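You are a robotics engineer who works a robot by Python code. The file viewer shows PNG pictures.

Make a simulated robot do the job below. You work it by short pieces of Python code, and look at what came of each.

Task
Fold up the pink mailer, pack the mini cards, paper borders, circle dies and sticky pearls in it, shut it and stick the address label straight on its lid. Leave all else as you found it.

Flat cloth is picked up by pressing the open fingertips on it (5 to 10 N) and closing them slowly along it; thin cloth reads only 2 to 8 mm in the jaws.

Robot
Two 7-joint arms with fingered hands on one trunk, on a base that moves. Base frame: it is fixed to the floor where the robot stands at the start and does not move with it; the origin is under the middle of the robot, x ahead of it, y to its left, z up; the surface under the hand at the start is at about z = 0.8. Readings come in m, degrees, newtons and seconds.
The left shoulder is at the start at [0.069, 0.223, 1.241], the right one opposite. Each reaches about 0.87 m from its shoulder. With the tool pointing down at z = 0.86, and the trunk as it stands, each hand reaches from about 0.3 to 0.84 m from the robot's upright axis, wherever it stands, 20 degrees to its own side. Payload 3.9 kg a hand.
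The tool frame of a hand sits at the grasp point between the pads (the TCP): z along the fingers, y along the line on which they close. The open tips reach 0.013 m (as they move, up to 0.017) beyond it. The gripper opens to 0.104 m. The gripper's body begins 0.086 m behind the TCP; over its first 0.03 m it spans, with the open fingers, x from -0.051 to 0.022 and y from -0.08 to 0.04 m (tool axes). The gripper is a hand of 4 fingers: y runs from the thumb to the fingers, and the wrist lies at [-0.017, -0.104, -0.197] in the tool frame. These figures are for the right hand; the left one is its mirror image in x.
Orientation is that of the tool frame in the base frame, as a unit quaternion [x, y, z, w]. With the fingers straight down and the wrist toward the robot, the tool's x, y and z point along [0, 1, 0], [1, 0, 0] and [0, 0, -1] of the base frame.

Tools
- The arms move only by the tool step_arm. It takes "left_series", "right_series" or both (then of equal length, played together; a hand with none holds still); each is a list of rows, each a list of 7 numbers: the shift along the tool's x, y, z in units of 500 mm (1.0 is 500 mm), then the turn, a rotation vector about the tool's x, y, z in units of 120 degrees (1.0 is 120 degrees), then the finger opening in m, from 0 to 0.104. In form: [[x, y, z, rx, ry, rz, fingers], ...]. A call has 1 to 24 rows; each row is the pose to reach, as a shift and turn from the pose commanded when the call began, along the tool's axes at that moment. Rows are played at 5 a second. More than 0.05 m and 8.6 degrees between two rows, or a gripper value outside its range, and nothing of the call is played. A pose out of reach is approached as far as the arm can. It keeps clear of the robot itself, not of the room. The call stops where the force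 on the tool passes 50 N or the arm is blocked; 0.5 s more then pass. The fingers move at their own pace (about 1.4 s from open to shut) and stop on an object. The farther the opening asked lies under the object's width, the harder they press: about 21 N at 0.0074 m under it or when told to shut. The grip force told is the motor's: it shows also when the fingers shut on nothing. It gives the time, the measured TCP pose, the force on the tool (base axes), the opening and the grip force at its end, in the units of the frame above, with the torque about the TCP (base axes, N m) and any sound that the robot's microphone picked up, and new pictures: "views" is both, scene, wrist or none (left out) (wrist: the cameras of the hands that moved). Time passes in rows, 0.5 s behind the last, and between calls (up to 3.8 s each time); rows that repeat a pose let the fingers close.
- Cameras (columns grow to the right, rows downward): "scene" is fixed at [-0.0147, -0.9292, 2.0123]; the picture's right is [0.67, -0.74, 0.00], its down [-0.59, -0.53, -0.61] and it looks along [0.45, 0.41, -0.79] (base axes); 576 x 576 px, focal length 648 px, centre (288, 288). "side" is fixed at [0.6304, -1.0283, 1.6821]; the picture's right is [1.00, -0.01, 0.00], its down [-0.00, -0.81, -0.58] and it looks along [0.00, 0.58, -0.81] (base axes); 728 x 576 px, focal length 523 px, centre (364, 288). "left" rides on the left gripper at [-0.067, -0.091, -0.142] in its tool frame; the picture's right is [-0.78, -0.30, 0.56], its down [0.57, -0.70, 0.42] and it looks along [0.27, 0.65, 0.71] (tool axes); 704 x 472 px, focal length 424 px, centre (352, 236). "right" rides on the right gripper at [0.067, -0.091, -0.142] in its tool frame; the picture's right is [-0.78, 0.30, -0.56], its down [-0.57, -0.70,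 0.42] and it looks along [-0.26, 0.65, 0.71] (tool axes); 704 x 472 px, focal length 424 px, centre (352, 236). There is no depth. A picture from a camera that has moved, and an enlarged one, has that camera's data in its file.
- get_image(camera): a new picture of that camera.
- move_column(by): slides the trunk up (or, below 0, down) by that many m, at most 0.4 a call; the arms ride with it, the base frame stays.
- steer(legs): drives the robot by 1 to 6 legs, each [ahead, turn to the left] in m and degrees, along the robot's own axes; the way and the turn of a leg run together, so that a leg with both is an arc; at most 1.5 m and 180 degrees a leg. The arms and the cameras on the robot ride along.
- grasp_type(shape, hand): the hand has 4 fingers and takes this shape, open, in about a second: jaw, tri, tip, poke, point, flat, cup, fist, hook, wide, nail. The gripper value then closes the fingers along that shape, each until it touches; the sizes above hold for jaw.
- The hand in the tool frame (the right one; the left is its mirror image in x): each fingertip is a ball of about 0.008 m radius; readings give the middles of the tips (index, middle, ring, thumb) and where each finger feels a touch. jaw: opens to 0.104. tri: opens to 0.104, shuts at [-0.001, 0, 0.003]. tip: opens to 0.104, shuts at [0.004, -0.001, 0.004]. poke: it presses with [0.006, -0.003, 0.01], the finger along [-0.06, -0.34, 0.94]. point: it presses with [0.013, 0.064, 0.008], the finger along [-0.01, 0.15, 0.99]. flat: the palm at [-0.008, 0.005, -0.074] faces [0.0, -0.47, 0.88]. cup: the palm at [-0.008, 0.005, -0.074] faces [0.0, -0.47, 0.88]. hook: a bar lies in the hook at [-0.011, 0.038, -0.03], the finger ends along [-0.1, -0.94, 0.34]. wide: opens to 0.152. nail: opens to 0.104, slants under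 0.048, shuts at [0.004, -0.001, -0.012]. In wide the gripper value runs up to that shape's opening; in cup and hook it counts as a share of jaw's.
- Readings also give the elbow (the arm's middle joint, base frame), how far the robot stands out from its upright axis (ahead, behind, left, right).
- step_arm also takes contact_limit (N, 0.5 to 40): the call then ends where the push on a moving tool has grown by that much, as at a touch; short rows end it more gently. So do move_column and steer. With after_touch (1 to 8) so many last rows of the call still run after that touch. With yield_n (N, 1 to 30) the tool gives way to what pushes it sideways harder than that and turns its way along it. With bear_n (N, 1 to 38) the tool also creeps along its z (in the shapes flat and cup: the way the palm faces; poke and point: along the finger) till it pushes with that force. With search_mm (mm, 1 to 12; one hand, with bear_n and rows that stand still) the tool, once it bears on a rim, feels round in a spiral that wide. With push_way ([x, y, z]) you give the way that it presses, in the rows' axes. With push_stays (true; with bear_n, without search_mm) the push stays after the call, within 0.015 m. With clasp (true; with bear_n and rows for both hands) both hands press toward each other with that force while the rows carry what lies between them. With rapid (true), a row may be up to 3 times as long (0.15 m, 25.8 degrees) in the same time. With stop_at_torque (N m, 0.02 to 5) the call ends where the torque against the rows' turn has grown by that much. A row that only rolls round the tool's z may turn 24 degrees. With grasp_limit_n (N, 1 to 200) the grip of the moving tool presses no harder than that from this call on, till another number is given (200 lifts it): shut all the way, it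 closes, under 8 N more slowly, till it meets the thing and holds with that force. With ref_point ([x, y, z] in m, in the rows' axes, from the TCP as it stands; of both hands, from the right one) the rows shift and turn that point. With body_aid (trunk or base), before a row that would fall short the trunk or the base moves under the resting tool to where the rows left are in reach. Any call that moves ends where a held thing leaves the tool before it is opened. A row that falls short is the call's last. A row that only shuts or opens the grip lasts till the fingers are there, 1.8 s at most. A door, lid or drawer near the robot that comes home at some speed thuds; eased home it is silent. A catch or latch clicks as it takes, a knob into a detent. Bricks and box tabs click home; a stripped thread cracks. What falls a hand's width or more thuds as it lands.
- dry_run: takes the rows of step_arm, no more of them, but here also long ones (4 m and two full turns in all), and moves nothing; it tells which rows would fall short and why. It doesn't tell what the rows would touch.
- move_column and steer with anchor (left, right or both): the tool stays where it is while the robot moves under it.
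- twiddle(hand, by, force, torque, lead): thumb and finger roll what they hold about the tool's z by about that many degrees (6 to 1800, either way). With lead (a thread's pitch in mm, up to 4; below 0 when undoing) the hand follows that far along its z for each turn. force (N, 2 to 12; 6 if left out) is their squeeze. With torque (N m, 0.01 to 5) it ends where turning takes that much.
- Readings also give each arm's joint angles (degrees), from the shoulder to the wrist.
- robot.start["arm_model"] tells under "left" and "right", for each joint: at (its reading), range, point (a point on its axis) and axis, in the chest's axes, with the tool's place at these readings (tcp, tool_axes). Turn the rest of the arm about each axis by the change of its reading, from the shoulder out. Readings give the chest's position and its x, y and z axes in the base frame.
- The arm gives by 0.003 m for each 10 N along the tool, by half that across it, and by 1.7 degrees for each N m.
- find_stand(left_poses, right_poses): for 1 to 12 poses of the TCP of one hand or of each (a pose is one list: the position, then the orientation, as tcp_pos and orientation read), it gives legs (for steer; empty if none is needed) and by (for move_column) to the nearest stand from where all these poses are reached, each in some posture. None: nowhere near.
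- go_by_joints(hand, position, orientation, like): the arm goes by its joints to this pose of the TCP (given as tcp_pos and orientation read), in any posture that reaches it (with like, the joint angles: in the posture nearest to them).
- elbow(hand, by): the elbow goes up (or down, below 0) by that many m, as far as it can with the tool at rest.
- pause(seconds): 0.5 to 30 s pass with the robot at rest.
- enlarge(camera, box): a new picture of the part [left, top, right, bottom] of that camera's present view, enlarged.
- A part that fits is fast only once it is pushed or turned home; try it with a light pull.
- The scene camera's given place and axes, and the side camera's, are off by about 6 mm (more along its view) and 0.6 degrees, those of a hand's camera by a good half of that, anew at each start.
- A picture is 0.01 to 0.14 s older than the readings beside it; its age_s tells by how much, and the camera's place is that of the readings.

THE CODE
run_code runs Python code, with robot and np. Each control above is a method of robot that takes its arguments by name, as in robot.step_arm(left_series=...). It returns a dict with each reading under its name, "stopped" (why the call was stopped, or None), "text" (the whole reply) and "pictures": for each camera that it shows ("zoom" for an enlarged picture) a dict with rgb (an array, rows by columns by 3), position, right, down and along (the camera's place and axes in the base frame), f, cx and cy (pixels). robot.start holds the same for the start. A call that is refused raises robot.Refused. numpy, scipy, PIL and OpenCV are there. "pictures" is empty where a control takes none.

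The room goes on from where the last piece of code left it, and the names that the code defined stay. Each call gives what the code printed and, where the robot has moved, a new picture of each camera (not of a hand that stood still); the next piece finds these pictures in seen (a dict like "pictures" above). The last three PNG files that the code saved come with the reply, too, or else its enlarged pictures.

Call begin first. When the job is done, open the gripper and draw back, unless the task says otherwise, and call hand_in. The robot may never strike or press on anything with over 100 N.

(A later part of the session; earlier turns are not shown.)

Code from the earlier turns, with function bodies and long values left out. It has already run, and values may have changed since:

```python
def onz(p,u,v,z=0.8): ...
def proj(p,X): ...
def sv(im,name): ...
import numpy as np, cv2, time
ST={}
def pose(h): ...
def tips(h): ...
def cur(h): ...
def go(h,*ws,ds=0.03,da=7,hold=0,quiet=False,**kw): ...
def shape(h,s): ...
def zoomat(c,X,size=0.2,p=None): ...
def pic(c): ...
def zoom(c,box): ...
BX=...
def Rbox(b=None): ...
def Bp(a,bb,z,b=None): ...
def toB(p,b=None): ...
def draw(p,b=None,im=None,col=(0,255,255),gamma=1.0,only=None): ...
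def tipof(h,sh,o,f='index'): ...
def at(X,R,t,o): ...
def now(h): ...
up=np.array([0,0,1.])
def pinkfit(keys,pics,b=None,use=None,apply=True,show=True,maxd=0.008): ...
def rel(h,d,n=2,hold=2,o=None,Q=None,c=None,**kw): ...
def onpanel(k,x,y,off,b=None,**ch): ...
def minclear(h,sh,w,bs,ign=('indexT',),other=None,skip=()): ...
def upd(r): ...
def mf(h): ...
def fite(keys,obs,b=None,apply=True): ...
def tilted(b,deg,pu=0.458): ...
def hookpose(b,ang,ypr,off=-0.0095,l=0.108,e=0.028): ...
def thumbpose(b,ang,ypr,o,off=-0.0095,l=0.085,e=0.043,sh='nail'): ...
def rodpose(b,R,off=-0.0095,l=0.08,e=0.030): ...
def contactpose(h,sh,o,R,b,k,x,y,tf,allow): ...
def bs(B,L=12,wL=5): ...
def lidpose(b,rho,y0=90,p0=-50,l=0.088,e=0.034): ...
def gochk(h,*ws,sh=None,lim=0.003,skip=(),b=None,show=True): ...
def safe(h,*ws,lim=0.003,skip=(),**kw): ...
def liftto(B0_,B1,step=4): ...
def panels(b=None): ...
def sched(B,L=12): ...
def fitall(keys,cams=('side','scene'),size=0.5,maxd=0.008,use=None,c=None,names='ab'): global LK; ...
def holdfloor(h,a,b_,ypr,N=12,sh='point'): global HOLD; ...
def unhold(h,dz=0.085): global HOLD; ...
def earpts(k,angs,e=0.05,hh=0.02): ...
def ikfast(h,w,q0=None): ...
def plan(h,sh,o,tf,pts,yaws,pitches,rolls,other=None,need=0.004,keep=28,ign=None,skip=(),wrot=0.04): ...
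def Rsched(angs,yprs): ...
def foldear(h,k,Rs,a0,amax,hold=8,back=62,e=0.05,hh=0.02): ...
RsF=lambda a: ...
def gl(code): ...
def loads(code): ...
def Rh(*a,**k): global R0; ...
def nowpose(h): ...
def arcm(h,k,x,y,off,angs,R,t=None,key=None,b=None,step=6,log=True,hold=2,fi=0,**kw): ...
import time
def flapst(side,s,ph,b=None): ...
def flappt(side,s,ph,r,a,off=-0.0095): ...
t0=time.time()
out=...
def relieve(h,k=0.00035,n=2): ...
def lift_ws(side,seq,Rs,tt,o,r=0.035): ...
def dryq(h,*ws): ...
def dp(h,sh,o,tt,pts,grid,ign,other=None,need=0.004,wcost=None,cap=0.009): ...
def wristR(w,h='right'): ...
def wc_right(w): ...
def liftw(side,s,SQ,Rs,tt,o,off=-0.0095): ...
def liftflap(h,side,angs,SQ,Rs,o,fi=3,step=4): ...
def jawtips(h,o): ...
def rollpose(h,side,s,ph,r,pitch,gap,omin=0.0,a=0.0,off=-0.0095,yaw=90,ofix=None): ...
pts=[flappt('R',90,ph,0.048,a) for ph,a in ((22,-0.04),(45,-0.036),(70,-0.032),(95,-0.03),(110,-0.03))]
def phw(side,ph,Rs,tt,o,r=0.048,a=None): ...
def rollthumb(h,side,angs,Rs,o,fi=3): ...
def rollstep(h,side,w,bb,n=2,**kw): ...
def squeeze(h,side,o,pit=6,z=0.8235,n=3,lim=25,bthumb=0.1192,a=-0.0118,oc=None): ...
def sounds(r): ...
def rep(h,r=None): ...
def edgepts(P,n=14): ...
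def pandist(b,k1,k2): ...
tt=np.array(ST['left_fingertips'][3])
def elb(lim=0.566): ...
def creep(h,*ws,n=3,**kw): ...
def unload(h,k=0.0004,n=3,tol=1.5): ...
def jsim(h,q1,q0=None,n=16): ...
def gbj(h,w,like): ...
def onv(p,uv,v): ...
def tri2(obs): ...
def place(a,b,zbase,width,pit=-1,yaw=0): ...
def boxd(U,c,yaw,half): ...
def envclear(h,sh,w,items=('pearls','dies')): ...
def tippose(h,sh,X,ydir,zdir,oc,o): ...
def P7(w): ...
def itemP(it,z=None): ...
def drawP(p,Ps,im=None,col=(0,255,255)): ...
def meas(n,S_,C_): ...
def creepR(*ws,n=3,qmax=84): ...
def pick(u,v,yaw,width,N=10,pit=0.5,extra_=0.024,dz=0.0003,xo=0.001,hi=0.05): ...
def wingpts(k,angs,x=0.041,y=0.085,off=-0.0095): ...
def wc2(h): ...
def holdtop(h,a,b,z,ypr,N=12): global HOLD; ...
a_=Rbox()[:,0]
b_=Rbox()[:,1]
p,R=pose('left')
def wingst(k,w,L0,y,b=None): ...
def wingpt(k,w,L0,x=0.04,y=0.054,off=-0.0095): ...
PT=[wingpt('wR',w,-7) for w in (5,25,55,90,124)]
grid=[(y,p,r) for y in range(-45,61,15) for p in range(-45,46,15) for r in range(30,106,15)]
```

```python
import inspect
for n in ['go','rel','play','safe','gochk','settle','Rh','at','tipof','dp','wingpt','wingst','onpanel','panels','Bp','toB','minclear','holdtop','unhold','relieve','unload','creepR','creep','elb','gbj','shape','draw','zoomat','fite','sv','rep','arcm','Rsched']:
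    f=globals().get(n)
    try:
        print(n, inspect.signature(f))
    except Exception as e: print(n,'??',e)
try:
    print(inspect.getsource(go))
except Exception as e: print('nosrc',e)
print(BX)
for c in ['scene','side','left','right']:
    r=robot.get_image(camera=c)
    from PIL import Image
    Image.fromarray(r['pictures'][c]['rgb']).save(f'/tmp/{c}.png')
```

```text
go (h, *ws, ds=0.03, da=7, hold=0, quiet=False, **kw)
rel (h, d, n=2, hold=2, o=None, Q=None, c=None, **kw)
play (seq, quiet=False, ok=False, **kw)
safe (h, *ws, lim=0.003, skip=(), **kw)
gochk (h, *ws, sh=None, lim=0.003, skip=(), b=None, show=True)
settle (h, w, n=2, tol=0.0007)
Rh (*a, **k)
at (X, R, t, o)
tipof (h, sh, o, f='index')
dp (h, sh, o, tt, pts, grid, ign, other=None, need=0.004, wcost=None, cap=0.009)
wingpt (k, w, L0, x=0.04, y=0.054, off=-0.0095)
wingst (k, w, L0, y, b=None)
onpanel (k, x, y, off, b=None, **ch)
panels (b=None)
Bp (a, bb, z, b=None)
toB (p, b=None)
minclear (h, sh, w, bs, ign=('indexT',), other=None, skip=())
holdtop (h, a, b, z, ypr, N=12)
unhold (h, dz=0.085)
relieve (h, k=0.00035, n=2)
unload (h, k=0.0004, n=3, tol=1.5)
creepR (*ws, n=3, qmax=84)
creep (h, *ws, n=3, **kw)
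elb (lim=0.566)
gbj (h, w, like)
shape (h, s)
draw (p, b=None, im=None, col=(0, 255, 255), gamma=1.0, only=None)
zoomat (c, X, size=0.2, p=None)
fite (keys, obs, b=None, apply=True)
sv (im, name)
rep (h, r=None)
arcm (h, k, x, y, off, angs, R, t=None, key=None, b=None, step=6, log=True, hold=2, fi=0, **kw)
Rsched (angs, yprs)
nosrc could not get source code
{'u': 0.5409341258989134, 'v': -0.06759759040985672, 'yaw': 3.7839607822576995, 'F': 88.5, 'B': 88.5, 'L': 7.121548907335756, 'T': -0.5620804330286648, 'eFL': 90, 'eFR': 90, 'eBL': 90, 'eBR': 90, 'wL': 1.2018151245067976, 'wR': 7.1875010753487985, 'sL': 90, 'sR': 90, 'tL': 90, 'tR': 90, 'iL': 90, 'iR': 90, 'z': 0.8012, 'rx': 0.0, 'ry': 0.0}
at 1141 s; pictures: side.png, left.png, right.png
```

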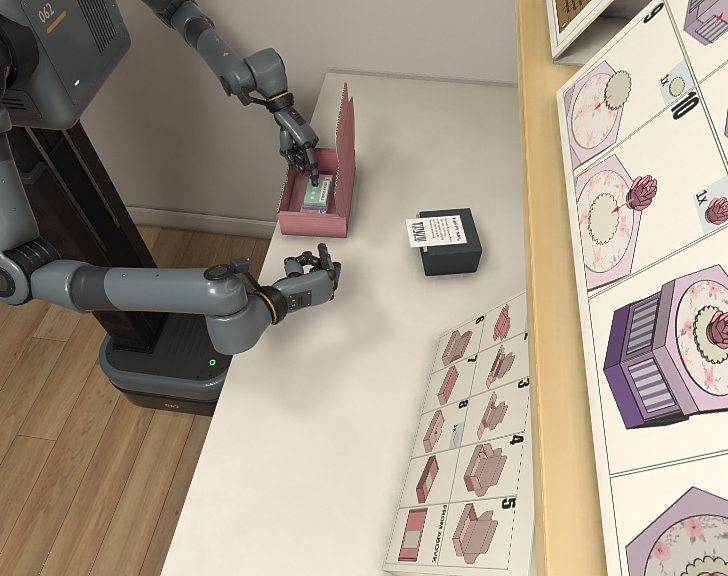

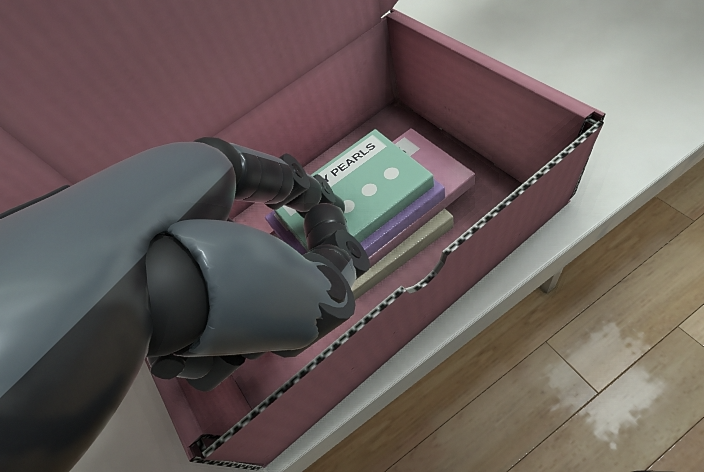

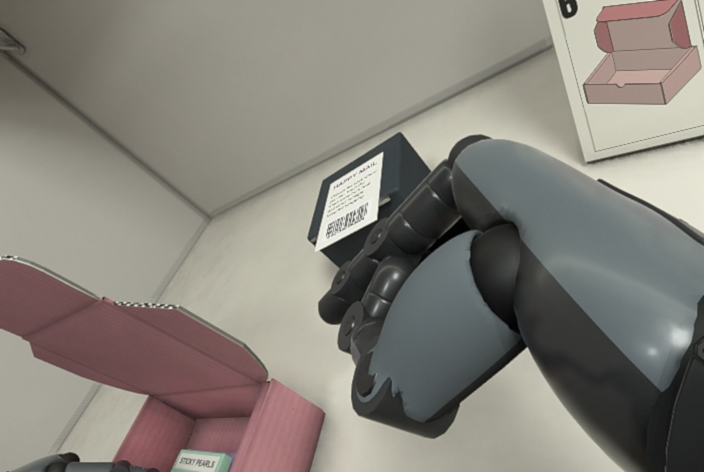

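```python
np.set_printoptions(precision=4,suppress=True,linewidth=160)
P=panels()
print(type(P), list(P.keys()) if isinstance(P,dict) else len(P))
for k in ['L','T','wR','wL','F','B','sR','tR','iR']:
    print(k,P[k])
print(onpanel('wR',0.04,0.054,-0.0095))
print(wingpt('wR',5,-7))
print(wingst('wR',5,-7,0.054))
print('tipof',tipof('right','point',0.104))
print(cur('right'))
print(ST.keys())
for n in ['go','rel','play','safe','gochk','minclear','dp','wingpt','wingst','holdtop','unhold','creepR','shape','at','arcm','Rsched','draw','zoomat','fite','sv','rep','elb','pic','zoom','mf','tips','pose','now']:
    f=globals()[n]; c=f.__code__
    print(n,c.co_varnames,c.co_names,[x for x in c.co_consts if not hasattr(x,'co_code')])
```

```text
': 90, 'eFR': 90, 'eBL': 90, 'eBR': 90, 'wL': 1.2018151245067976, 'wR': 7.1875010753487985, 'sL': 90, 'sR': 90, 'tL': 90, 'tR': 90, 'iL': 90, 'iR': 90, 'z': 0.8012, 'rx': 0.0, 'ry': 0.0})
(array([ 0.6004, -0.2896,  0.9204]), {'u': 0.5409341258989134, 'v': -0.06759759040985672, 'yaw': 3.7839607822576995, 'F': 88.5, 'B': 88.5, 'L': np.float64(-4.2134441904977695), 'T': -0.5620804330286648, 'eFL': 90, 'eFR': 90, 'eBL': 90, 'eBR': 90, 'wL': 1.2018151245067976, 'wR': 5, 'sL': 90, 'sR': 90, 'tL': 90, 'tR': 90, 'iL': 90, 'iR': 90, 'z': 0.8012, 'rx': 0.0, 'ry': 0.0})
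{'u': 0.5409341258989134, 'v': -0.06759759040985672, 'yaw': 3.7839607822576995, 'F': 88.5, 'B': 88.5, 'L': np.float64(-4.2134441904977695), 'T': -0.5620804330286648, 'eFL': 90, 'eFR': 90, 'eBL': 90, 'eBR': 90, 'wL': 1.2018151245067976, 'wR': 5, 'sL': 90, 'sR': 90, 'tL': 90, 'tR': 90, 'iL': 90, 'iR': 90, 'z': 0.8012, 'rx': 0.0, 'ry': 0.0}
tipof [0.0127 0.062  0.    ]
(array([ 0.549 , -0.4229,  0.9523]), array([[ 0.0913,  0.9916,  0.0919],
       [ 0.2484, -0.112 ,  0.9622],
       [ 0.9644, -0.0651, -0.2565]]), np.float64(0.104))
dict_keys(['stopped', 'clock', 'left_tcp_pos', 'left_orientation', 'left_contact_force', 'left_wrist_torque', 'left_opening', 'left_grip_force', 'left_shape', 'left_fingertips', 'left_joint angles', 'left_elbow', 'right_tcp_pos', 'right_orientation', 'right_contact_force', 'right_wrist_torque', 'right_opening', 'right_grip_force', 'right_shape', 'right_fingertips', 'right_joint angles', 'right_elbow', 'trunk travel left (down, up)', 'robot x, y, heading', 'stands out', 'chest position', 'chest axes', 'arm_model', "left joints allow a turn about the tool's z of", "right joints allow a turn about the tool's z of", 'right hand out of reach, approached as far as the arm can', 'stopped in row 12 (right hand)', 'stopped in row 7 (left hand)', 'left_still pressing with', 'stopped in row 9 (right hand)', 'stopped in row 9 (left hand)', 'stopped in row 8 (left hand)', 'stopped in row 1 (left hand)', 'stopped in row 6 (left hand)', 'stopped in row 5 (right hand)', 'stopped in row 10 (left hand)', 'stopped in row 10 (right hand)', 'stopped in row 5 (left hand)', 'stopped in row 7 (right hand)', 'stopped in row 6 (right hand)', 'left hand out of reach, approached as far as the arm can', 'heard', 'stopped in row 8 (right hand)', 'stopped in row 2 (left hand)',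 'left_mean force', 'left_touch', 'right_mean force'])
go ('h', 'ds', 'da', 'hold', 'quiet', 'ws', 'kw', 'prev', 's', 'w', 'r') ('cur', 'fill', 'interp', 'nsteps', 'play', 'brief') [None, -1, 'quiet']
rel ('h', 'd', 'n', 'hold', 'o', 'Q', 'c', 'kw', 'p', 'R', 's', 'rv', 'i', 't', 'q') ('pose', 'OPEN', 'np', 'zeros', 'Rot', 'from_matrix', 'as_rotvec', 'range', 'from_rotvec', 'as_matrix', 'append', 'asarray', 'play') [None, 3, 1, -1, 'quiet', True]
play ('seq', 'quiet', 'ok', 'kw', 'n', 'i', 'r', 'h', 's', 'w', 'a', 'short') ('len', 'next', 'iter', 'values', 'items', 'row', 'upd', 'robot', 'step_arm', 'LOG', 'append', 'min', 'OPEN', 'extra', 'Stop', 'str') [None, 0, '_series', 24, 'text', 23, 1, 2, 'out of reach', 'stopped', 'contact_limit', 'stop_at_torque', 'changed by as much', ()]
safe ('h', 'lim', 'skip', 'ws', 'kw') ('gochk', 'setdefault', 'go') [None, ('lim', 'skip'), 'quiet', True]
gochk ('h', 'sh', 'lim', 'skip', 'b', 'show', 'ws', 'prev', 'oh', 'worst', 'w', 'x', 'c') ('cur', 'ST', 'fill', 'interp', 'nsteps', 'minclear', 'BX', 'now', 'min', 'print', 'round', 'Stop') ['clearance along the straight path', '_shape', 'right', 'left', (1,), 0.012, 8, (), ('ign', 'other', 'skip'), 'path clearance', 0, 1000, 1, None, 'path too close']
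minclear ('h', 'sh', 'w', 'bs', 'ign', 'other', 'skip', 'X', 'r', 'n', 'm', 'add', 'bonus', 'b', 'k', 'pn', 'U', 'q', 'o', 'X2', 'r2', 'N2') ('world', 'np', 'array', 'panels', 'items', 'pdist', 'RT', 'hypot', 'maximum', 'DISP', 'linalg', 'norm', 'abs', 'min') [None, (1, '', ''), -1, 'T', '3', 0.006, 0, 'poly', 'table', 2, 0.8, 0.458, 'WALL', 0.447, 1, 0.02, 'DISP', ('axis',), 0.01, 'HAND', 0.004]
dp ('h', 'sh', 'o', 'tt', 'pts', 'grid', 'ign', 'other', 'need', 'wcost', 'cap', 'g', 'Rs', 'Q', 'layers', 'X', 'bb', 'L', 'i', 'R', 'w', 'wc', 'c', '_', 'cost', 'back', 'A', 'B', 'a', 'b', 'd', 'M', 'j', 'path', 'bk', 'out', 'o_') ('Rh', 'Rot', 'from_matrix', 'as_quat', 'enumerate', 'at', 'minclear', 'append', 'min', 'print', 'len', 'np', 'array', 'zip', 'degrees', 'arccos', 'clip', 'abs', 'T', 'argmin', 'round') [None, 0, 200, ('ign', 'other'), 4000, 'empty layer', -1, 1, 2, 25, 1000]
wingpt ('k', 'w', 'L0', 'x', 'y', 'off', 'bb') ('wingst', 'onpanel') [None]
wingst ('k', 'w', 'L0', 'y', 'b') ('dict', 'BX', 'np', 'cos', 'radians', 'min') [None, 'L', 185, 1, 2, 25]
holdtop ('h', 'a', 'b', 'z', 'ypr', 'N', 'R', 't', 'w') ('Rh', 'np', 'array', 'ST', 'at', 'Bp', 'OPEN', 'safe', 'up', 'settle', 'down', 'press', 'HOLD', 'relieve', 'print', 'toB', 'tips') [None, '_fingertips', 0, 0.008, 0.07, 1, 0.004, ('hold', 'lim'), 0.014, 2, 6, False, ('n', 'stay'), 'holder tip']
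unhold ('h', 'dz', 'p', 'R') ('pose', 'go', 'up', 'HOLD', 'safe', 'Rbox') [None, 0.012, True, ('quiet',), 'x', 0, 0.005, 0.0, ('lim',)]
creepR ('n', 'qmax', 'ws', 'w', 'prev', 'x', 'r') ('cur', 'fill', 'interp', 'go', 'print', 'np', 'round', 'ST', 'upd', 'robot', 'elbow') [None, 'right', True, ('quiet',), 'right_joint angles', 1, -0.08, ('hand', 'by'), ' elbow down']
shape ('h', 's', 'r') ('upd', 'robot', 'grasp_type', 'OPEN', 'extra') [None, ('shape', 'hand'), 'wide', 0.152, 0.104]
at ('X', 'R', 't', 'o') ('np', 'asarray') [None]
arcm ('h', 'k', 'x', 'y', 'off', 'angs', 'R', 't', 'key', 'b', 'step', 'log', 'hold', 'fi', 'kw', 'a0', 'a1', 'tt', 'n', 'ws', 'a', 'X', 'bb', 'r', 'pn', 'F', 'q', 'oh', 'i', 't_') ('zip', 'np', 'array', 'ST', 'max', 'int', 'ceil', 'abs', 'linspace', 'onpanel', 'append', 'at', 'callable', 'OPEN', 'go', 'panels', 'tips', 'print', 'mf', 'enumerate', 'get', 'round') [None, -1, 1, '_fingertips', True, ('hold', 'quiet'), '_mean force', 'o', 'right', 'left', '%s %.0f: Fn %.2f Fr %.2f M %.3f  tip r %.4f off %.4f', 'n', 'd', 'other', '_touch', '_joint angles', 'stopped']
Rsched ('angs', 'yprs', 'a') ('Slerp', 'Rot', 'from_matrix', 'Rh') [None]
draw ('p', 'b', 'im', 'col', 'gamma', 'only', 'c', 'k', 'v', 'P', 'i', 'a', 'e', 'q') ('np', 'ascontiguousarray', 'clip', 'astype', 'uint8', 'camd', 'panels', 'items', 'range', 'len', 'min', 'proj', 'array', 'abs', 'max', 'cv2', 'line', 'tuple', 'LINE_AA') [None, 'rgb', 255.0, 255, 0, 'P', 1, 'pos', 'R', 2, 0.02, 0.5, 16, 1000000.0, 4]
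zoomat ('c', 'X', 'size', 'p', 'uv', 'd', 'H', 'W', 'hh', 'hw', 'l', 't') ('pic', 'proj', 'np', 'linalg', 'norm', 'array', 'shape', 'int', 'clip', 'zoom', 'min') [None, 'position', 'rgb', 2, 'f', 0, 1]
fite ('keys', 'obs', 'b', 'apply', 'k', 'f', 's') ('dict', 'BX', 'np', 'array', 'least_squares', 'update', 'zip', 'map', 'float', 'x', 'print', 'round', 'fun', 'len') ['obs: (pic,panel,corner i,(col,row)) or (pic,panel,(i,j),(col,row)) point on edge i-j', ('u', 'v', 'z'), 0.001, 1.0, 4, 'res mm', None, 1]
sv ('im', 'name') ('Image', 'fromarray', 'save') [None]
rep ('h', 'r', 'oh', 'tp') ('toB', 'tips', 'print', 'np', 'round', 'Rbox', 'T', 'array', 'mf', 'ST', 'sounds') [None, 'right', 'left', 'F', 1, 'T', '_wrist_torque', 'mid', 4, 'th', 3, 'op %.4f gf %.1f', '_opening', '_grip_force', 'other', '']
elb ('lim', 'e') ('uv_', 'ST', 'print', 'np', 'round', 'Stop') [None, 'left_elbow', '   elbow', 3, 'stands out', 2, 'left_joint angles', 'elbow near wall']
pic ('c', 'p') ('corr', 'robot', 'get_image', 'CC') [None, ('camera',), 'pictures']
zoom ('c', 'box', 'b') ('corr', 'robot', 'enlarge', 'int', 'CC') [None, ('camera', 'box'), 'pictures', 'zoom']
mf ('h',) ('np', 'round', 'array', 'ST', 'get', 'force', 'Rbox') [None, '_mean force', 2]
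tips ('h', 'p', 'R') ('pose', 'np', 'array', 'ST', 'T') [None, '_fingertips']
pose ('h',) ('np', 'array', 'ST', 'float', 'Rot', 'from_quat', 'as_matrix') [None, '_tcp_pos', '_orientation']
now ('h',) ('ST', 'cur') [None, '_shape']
at 1141 s; pictures: none, as the robot has not moved
```

```python
p=zoom('side',[385,290,545,576])
im=np.rot90(p['rgb'],1)
sv(np.ascontiguousarray(im),'sheet.png')
print(im.shape)
for k in ['L','T','wR']:
    print(k,{kk:(np.round(vv,4).tolist() if hasattr(vv,'shape') else vv) for kk,vv in P[k].items()})
```

```text
(728, 576, 3)
L {'o': [0.6, -0.1514, 0.8675], 'd': [-0.0976, 0.0078, 0.9952], 'n': [-0.992, 0.0792, -0.098], 'w': [0.0796, 0.9968, 0.0], 'poly': [[0.0, -0.097], [0.139, -0.097], [0.139, 0.097], [0.0, 0.097]], 'P': [[0.5923, -0.2481, 0.8675], [0.5787, -0.247, 1.0058], [0.5942, -0.0536, 1.0058], [0.6078, -0.0547, 0.8675]]}
T {'o': [0.5865, -0.1503, 1.0058], 'd': [-0.0879, 0.007, 0.9961], 'n': [-0.9929, 0.0793, -0.0882], 'w': [0.0796, 0.9968, 0.0], 'poly': [[0.0, -0.092], [0.04, -0.092], [0.053, -0.086], [0.059, -0.072], [0.059, 0.072], [0.053, 0.086], [0.04, 0.092], [0.0, 0.092]], 'P': [[0.5791, -0.242, 1.0058], [0.5756, -0.2417, 1.0457], [0.575, -0.2357, 1.0586], [0.5756, -0.2217, 1.0646], [0.587, -0.0781, 1.0646], [0.5887, -0.0642, 1.0586], [0.5903, -0.0583, 1.0457], [0.5938, -0.0586, 1.0058]]}
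wR {'o': [0.5923, -0.2482, 0.8675], 'd': [-0.2031, -0.9791, -0.0123], 'n': [-0.9743, 0.2033, -0.0972], 'w': [-0.0976, 0.0078, 0.9952], 'poly': [[0.0, 0.002], [0.018, 0.009], [0.038, 0.029], [0.056, 0.061], [0.056, 0.113], [0.0, 0.132]], 'P': [[0.5921, -0.2482, 0.8695], [0.5878, -0.2658, 0.8762], [0.5817, -0.2852, 0.8959], [0.575, -0.3026, 0.9275], [0.5699, -0.3022, 0.9793], [0.5794, -0.2472, 0.9989]]}
at 1141 s; pictures: sheet.png
```

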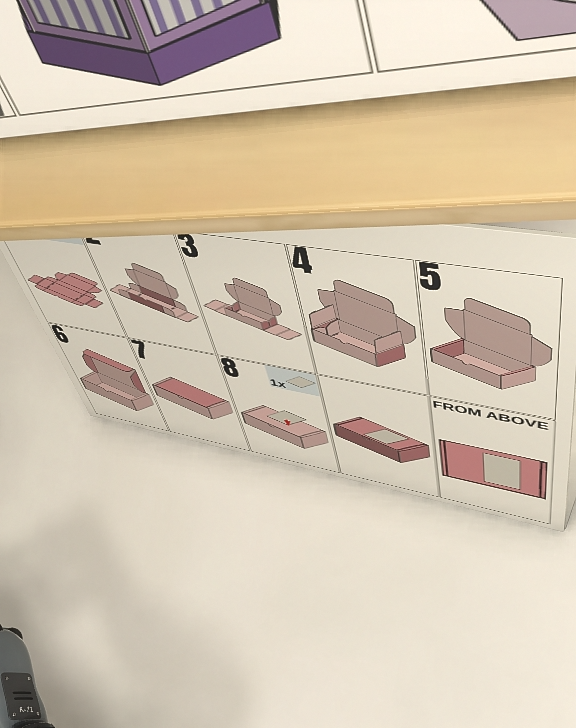

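```python
print(now('left')[:2])
print('clear in point shape',minclear('right','point',cur('right'),[BX],(),now('left')))
print(toB(pose('right')[0]))
tt=tipof('right','point',0.104)
import itertools,time
grid=[(y,p_,r_) for y in (-15,0,15,30,45) for p_ in (-30,-15,0,15,30) for r_ in (30,45,60,75)]
ws_=[5,25,45,65,90,122]
pts=[wingpt('wR',w,7) for w in ws_]
t0=time.time()
out=dp('right','point',0.104,tt,pts,grid,('indexT',),now('left'),0.004,wc2('right'))
print(time.time()-t0)
for w,o_ in zip(ws_,out): print(w,o_)
```

```text
('left', 'point')
Traceback (most recent call last):
  File "code190", line 2, in <module>
    print('clear in point shape',minclear('right','point',cur('right'),[BX],(),now('left')))
                                 ~~~~~~~~^^^^^^^^^^^^^^^^^^^^^^^^^^^^^^^^^^^^^^^^^^^^^^^^^^
  File "code42", line 16, in minclear
    X2,r2,N2=world(*o); add('HAND',(np.linalg.norm(X[:,None]-X2,axis=-1)-r[:,None]-r2).min(1)-0.004)
             ~~~~~^^^^
TypeError: world() takes 3 positional arguments but 4 were given
at 1141 s; pictures: none, as the robot has not moved
```

```python
print('clear in point shape',minclear('right','point',cur('right'),[BX],(),[now('left')]))
print(toB(pose('right')[0]))
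tt=tipof('right','point',0.104)
import itertools,time
grid=[(y,p_,r_) for y in (-15,0,15,30,45) for p_ in (-30,-15,0,15,30) for r_ in (30,45,60,75)]
ws_=[5,25,45,65,90,122]
pts=[wingpt('wR',w,7) for w in ws_]
t0=time.time()
try:
    out=dp('right','point',0.104,tt,pts,grid,('indexT',),[now('left')],0.004,wc2('right'))
except Exception as e:
    print('err',e)
    out=dp('right','point',0.104,tt,pts,grid,('indexT',),now('left'),0.004,wc2('right'))
print(time.time()-t0)
for w,o_ in zip(ws_,out): print(w,o_)
```

```text
clear in point shape (0.11985663134179493, 'table', 'ring1')
[ 0.0456 -0.2747  0.9523]
((30, 0, 60), 9.1, ('wR', 'thumbT'))
((30, 15, 60), 9.8, ('wR', 'index3'))
((30, 15, 60), 10.7, ('wR', 'index3'))
((30, 15, 60), 11.2, ('wR', 'index3'))
((30, 15, 60), 11.0, ('wR', 'index3'))
((30, 15, 60), 9.6, ('wR', 'index3'))
5.176008462905884
5 (30, 0, 60)
25 (30, 15, 60)
45 (30, 15, 60)
65 (30, 15, 60)
90 (30, 15, 60)
122 (30, 15, 60)
at 1141 s; pictures: none, as the robot has not moved
```

```python
shape('right','point')
tt=np.array(ST['right_fingertips'][0]); print(tt)
R1=Rh(30,0,60)
X1=onpanel('wR',0.09,0.07,-0.035)[0]; X2=onpanel('wR',0.04,0.054,-0.028)[0]
w1=at(X1,R1,tt,0.104); w2=at(X2,R1,tt,0.104)
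print(dryq('right',w1,w2)[0])
safe('right',w1,w2,lim=0.004,hold=2)
rep('right')
p=pic('right'); sv(draw(p),'r.png')
p=zoomat('side',Bp(0.06,-0.11,0.92),0.3); sv(draw(p),'s.png')
p=zoomat('scene',Bp(0.06,-0.11,0.92),0.3); sv(draw(p),'c.png')
```

```text
[ 0.0134  0.0642 -0.0007]
True
path clearance right 15.1 ('wR', 'thumbT')
F [0.3 0.4 0.1] T [-0.01, -0.02, 0.0] mid [ 0.0631 -0.2302  0.9288] th [ 0.0748 -0.1774  0.9399] op 0.0000 gf 0.0 other [ 2.14 -0.91 13.7 ]
at 1146 s; pictures: scene, right, left, side, r.png, s.png, c.png
```

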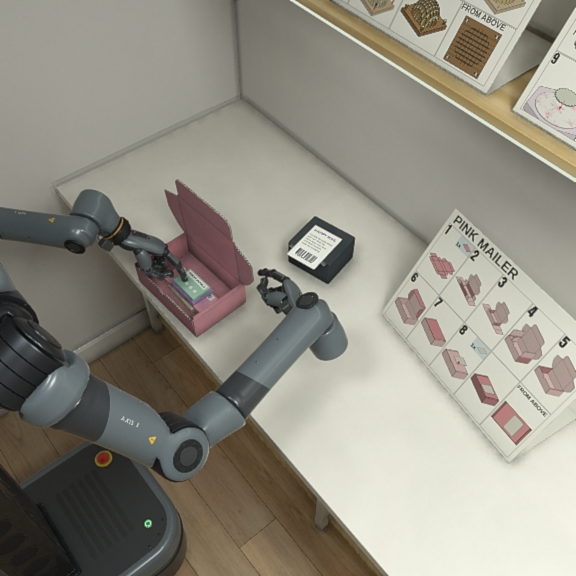

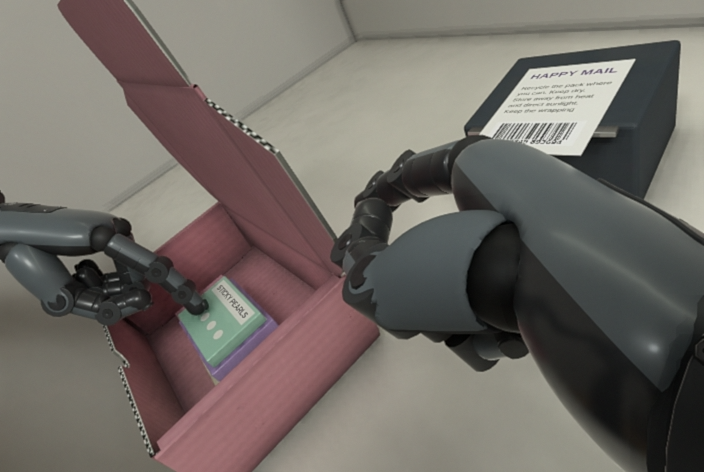

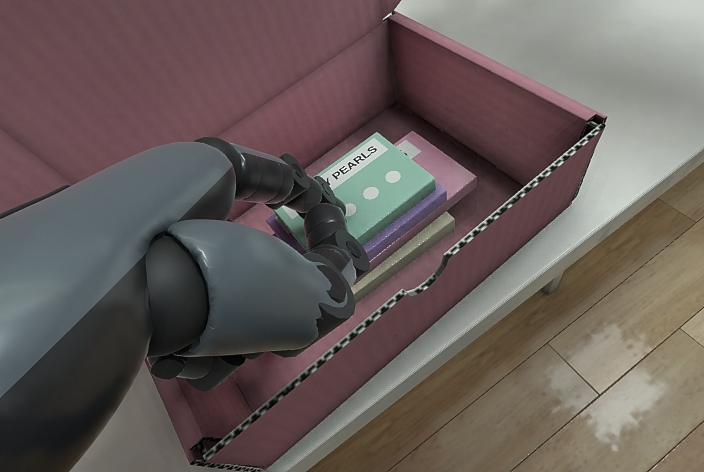

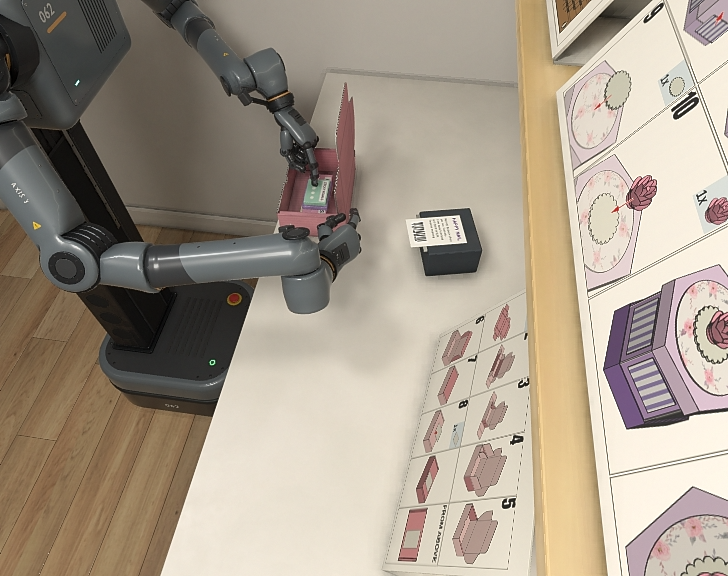

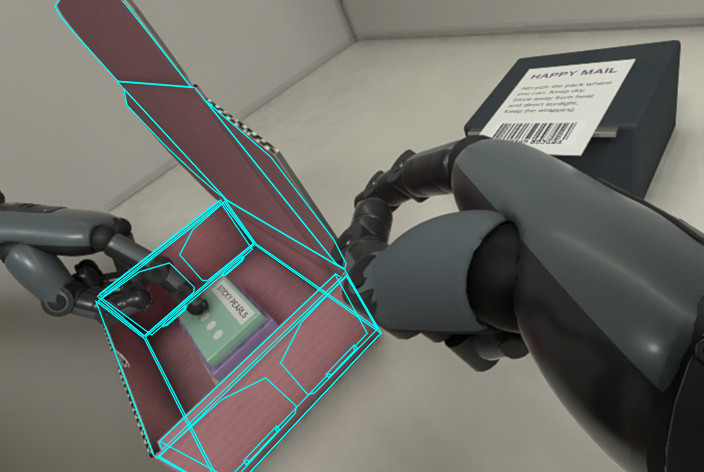

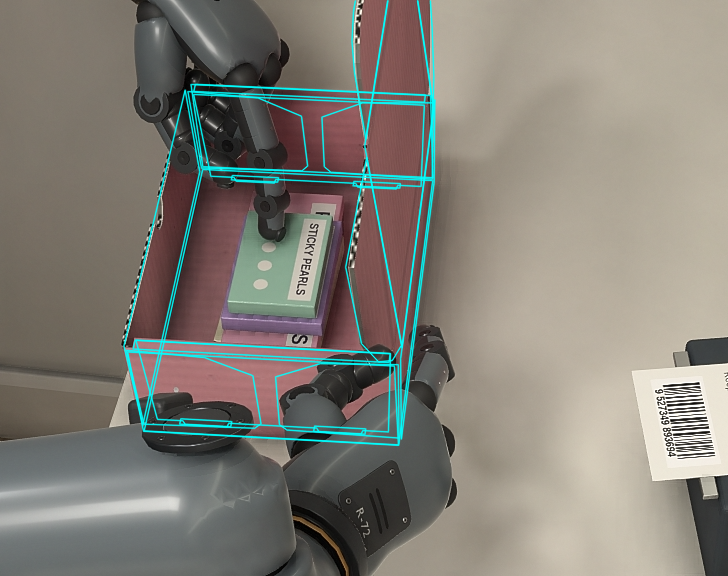

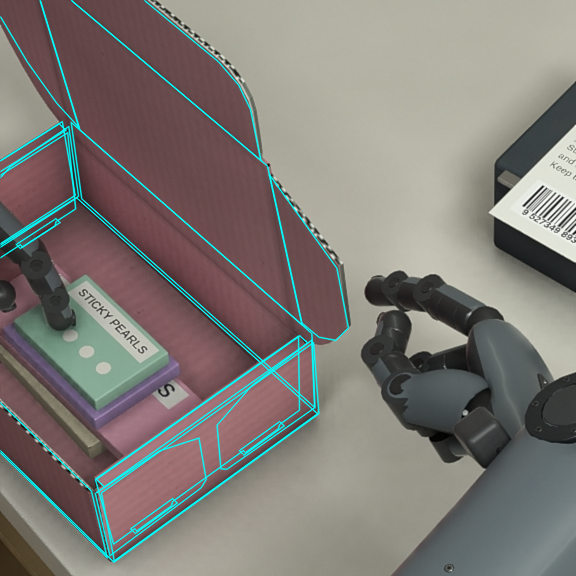

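```python
def wingfold(h,k,ws,Rf,L0=7,x=0.04,y=0.054,lim=3.0,hold=2):
    oh='left' if h=='right' else 'right'
    t_=np.array(ST[h+'_fingertips'][0])
    for w in ws:
        X,bb=wingpt(k,w,L0,x=x,y=y)
        go(h,at(X,Rf(w),t_,0.104),hold=hold,quiet=True,ds=0.008,da=4)
        F=np.array(ST.get(h+'_mean force',ST[h+'_contact_force']))
        pn=panels(bb)[k]
        print(w,'F',mf(h),'Fn %.2f'%(F@pn['n']),'touch',ST.get(h+'_touch'),'other',mf(oh),'tip',toB(tips(h)[0]))
        if np.linalg.norm(F)>lim: print('GUARD'); return False
    return True
RfR=Rsched([0,5,25,130],[(30,0,60),(30,0,60),(30,15,60),(30,15,60)])
wingfold('right','wR',[5,15,25,35,45],RfR)
b2=wingst('wR',45,7,0.054)
p=pic('right'); sv(draw(p,b2),'r.png')
p=zoomat('side',Bp(0.06,-0.11,0.92),0.3); sv(draw(p,b2),'s.png')
p=zoomat('scene',Bp(0.06,-0.11,0.92),0.3); sv(draw(p,b2),'c.png')
```

```text
5 F [ 0.32 -0.63 -0.08] Fn -0.36 touch [[0.0139, 0.0585, 0.0031], None, None, None] other [ 1.56 -0.34 13.46] tip [ 0.0708 -0.1354  0.9221]
15 F [1.23 0.25 0.46] Fn -1.19 touch [[0.014, 0.0572, 0.0032], None, None, None] other [ 1.46 -0.65 13.66] tip [ 0.0642 -0.1377  0.9196]
25 F [ 2.15 -0.56 -0.78] Fn -1.95 touch [[0.0134, 0.058, 0.0044], None, None, None] other [ 0.88 -0.25 14.24] tip [ 0.0531 -0.1386  0.9192]
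35 F [ 2.89 -1.16 -0.4 ] Fn -2.89 touch [[0.0142, 0.0603, 0.0035], None, None, None] other [ 0.1   0.41 14.2 ] tip [ 0.0477 -0.1368  0.9168]
GUARD
at 1150 s; pictures: scene, right, left, side, r.png, s.png, c.png
```

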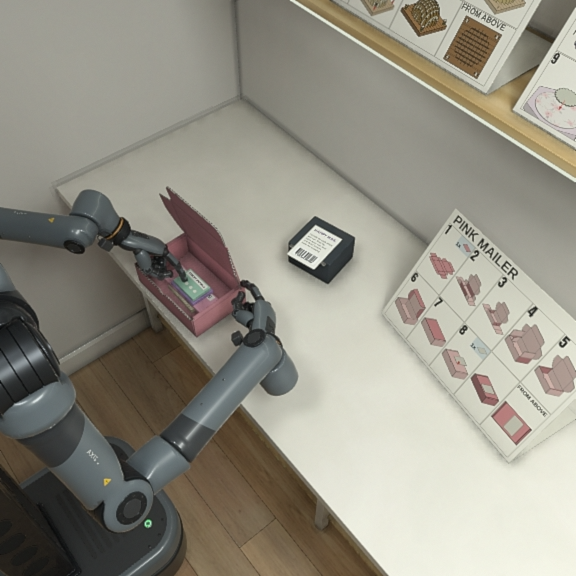

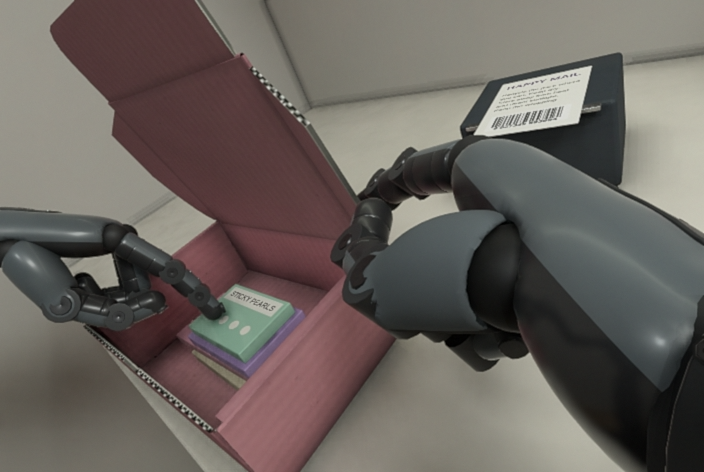

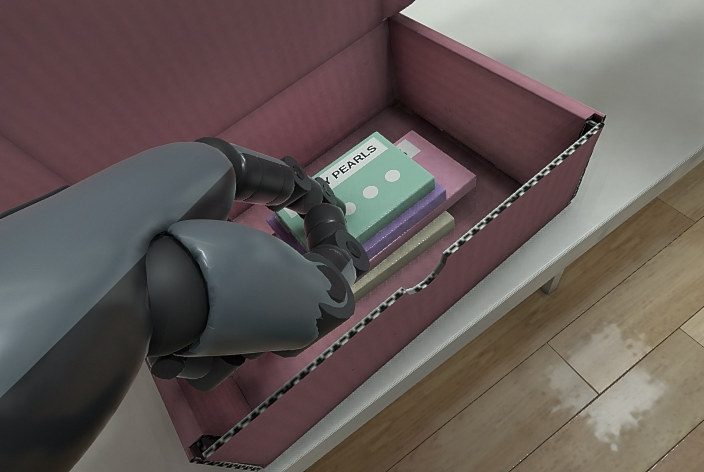

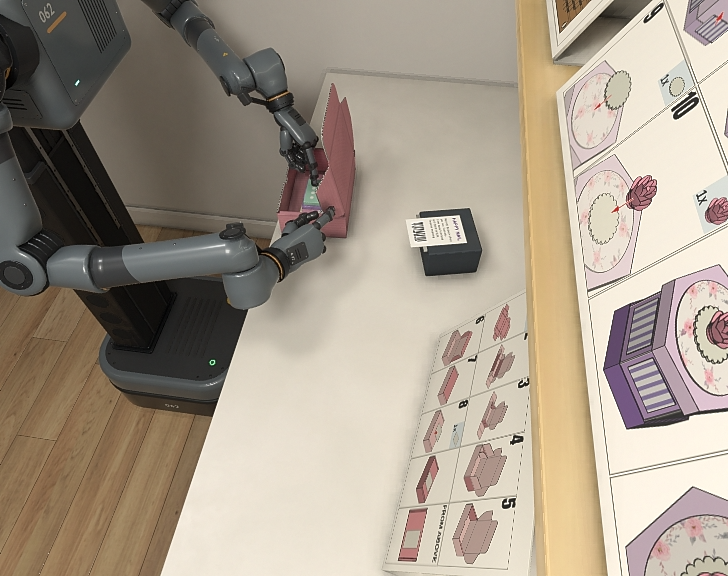

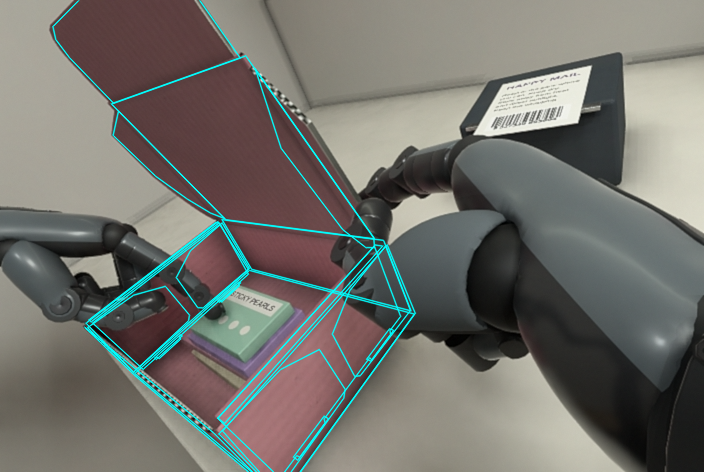

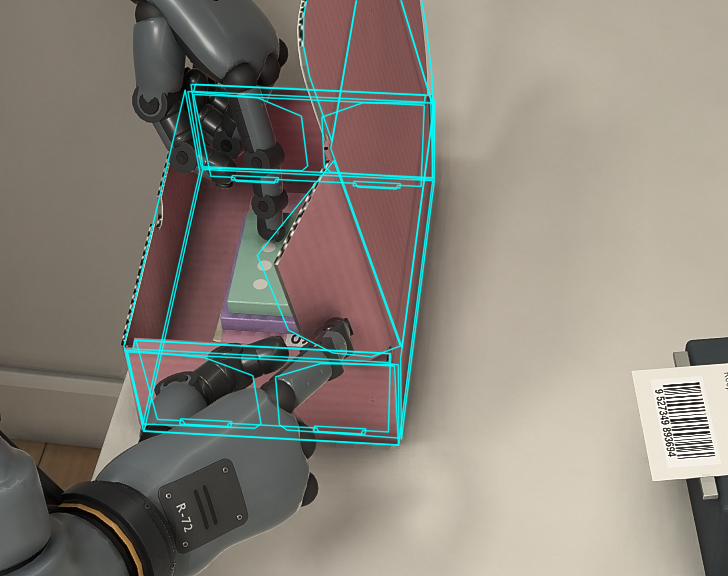

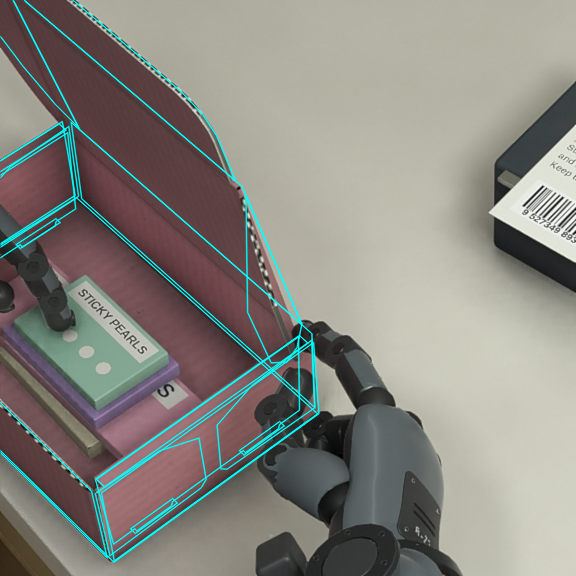

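```python
r=upd(robot.pause(seconds=1.5)); print(mf('right'),ST['right_wrist_torque'],mf('left'))
ps=zoomat('side',Bp(0.055,-0.115,0.90),0.16); sv(ps['rgb'],'s.png')
pc=zoomat('scene',Bp(0.055,-0.115,0.92),0.22); sv(pc['rgb'],'c.png')
pr=zoomat('right',Bp(0.055,-0.115,0.90),0.16); sv(pr['rgb'],'r.png')
```

```text
[ 2.53 -1.08  0.08] [0.07, 0.01, -0.13] [ 0.21  0.17 13.94]
at 1152 s; pictures: scene, right, left, side, s.png, c.png, r.png
```

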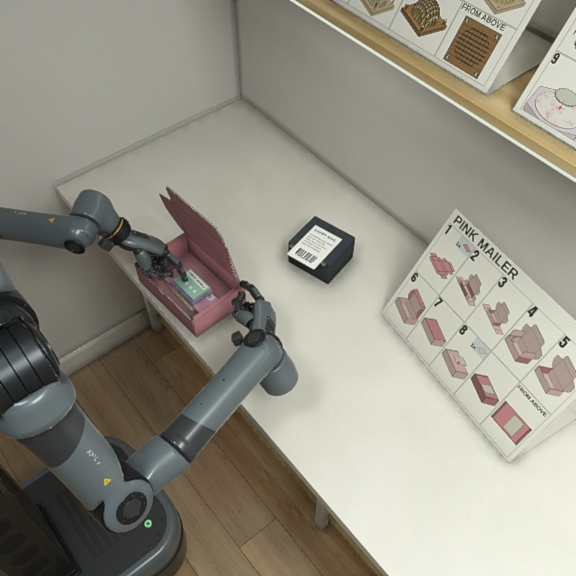

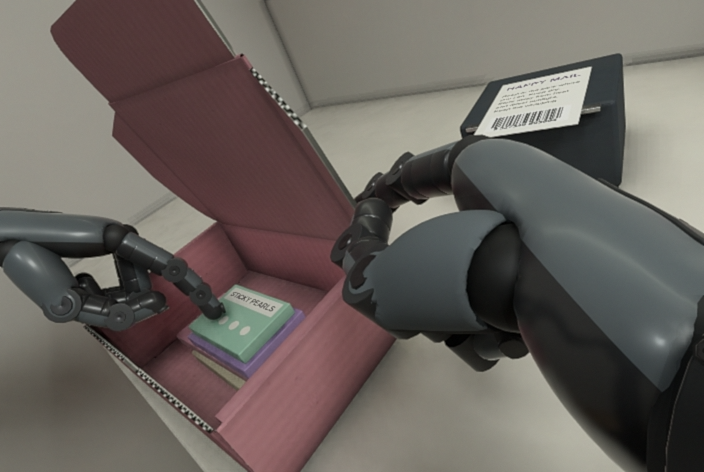

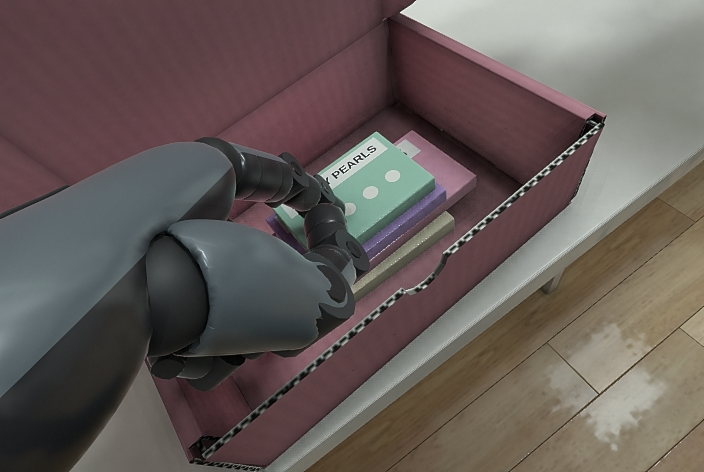

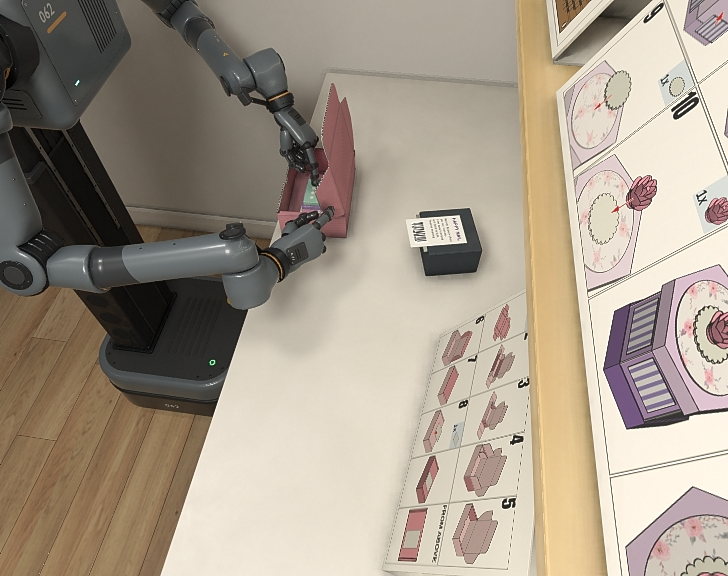

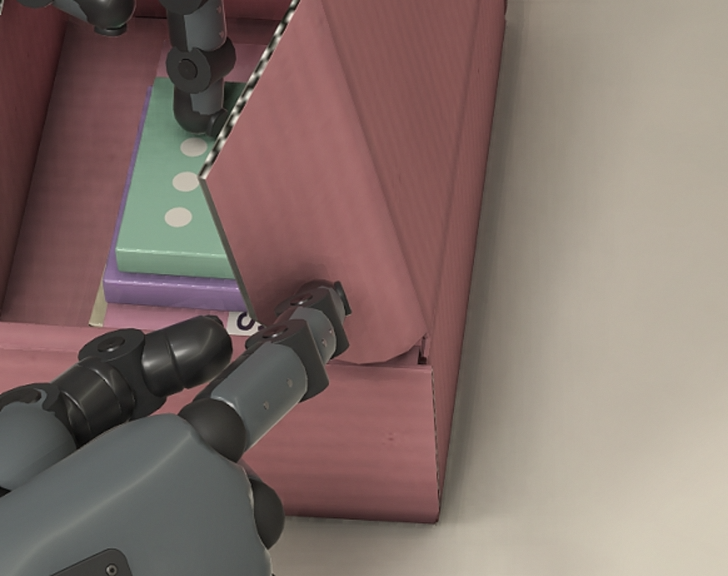

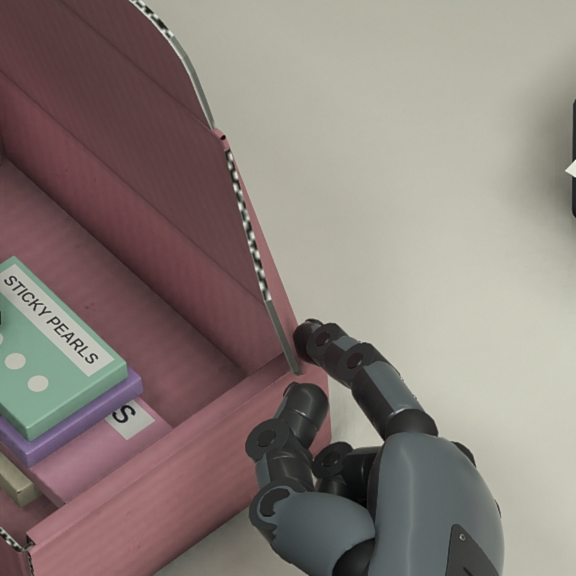

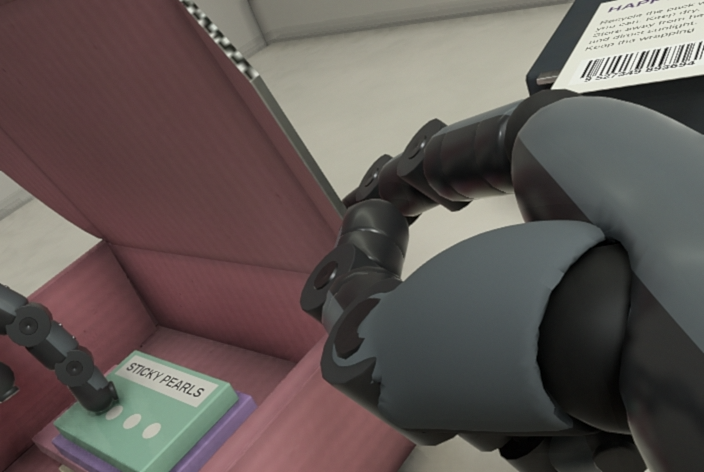

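```python
b2=dict(BX,L=21,wR=30)
pn=panels(b2)['wR']
print([proj(ps,q) for q in pn['P']])
b3=fite(['L','wR'],[(ps,'wR',4,(203,177)),(ps,'wR',(3,4),(250,305)),(ps,'wR',(4,5),(292,5)),(pc,'wR',4,(267,300)),(pc,'wR',3,(297,373)),(pc,'L',1,(223,137))],b=b2,apply=False)
print(b3)
def wingpath(h,k,wl,Rf,x=0.04,y=0.054,lim=4.0,hold=2,off=-0.0095):
    oh='left' if h=='right' else 'right'
    t_=np.array(tipof(h,'point',0.104)) if False else TIP0[h]
    for it in wl:
        w,L=it[:2]; xx=it[2] if len(it)>2 else x; yy=it[3] if len(it)>3 else y
        bb=dict(BX,L=L); bb[k]=w
        X=onpanel(k,xx,yy,off,b=bb)[0]
        go(h,at(X,Rf(w),t_,0.104),hold=hold,quiet=True,ds=0.008,da=4)
        F=np.array(ST.get(h+'_mean force',ST[h+'_contact_force']))
        pn=panels(bb)[k]
        print(w,L,'F',mf(h),'Fn %.2f'%(F@pn['n']),'touch',ST.get(h+'_touch'),'other',mf(oh),'tip',toB(tips(h)[0]))
        if np.linalg.norm(F)>lim: print('GUARD'); return False
    return True
TIP0={'right':tt.copy(),'left':tt*np.array([-1,1,1])}
print(toB(tips('right')[0]), toB(onpanel('wR',0.04,0.054,-0.0095,b=b2)[0]))
```

```text
[array([443.8956, 333.4267]), array([399.5375, 363.0244]), array([332.1364, 367.0094]), array([248.2276, 335.5539]), array([166.9302, 198.4438]), array([260.5174,  -7.8771])]
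{'L': 14.7507, 'wR': 32.6305} res mm [-0.8  0.8 -0.8 -1.8 -0.4  1.5  0.5 -0.2  0.7  0.4]
{'u': 0.5409341258989134, 'v': -0.06759759040985672, 'yaw': 3.7839607822576995, 'F': 88.5, 'B': 88.5, 'L': 14.750725299552107, 'T': -0.5620804330286648, 'eFL': 90, 'eFR': 90, 'eBL': 90, 'eBR': 90, 'wL': 1.2018151245067976, 'wR': 32.63050757140264, 'sL': 90, 'sR': 90, 'tL': 90, 'tR': 90, 'iL': 90, 'iR': 90, 'z': 0.8012, 'rx': 0.0, 'ry': 0.0}
[ 0.0458 -0.1355  0.9179] [ 0.0456 -0.137   0.9147]
at 1152 s; pictures: none, as the robot has not moved
```

```python
wingpath('right','wR',[(45,16),(55,15),(65,14),(75,12),(85,10)],RfR,off=-0.008)
b2=dict(BX,L=10,wR=85)
p=pic('right'); sv(draw(p,b2),'r.png')
p=zoomat('side',Bp(0.05,-0.10,0.92),0.25); sv(draw(p,b2),'s.png')
p=zoomat('scene',Bp(0.05,-0.10,0.92),0.25); sv(draw(p,b2),'c.png')
```

```text
45 16 F [ 2.13 -2.14  1.85] Fn -3.29 touch [[0.0149, 0.0598, 0.0052], None, None, None] other [ 0.39  0.05 13.99] tip [ 0.039  -0.1322  0.9123]
55 15 F [ 2.35 -1.56  0.27] Fn -2.62 touch [[0.0159, 0.0614, 0.0051], None, None, None] other [ 0.38  0.28 14.15] tip [ 0.0335 -0.1272  0.913 ]
65 14 F [ 2.53 -1.86  0.52] Fn -2.78 touch [[0.015, 0.0617, 0.0057], None, None, None] other [ 0.26  0.47 13.84] tip [ 0.0293 -0.121   0.9118]
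75 12 F [ 2.21 -2.5   0.48] Fn -3.00 touch [[0.0167, 0.0681, 0.0062], None, None, None] other [ 0.24 -0.03 14.14] tip [ 0.0264 -0.1189  0.9126]
85 10 F [ 1.46 -2.66  0.17] Fn -2.78 touch [[0.0174, 0.0692, 0.0068], None, None, None] other [-0.01  0.21 13.88] tip [ 0.0243 -0.1092  0.9132]
at 1156 s; pictures: scene, right, left, side, r.png, s.png, c.png
```

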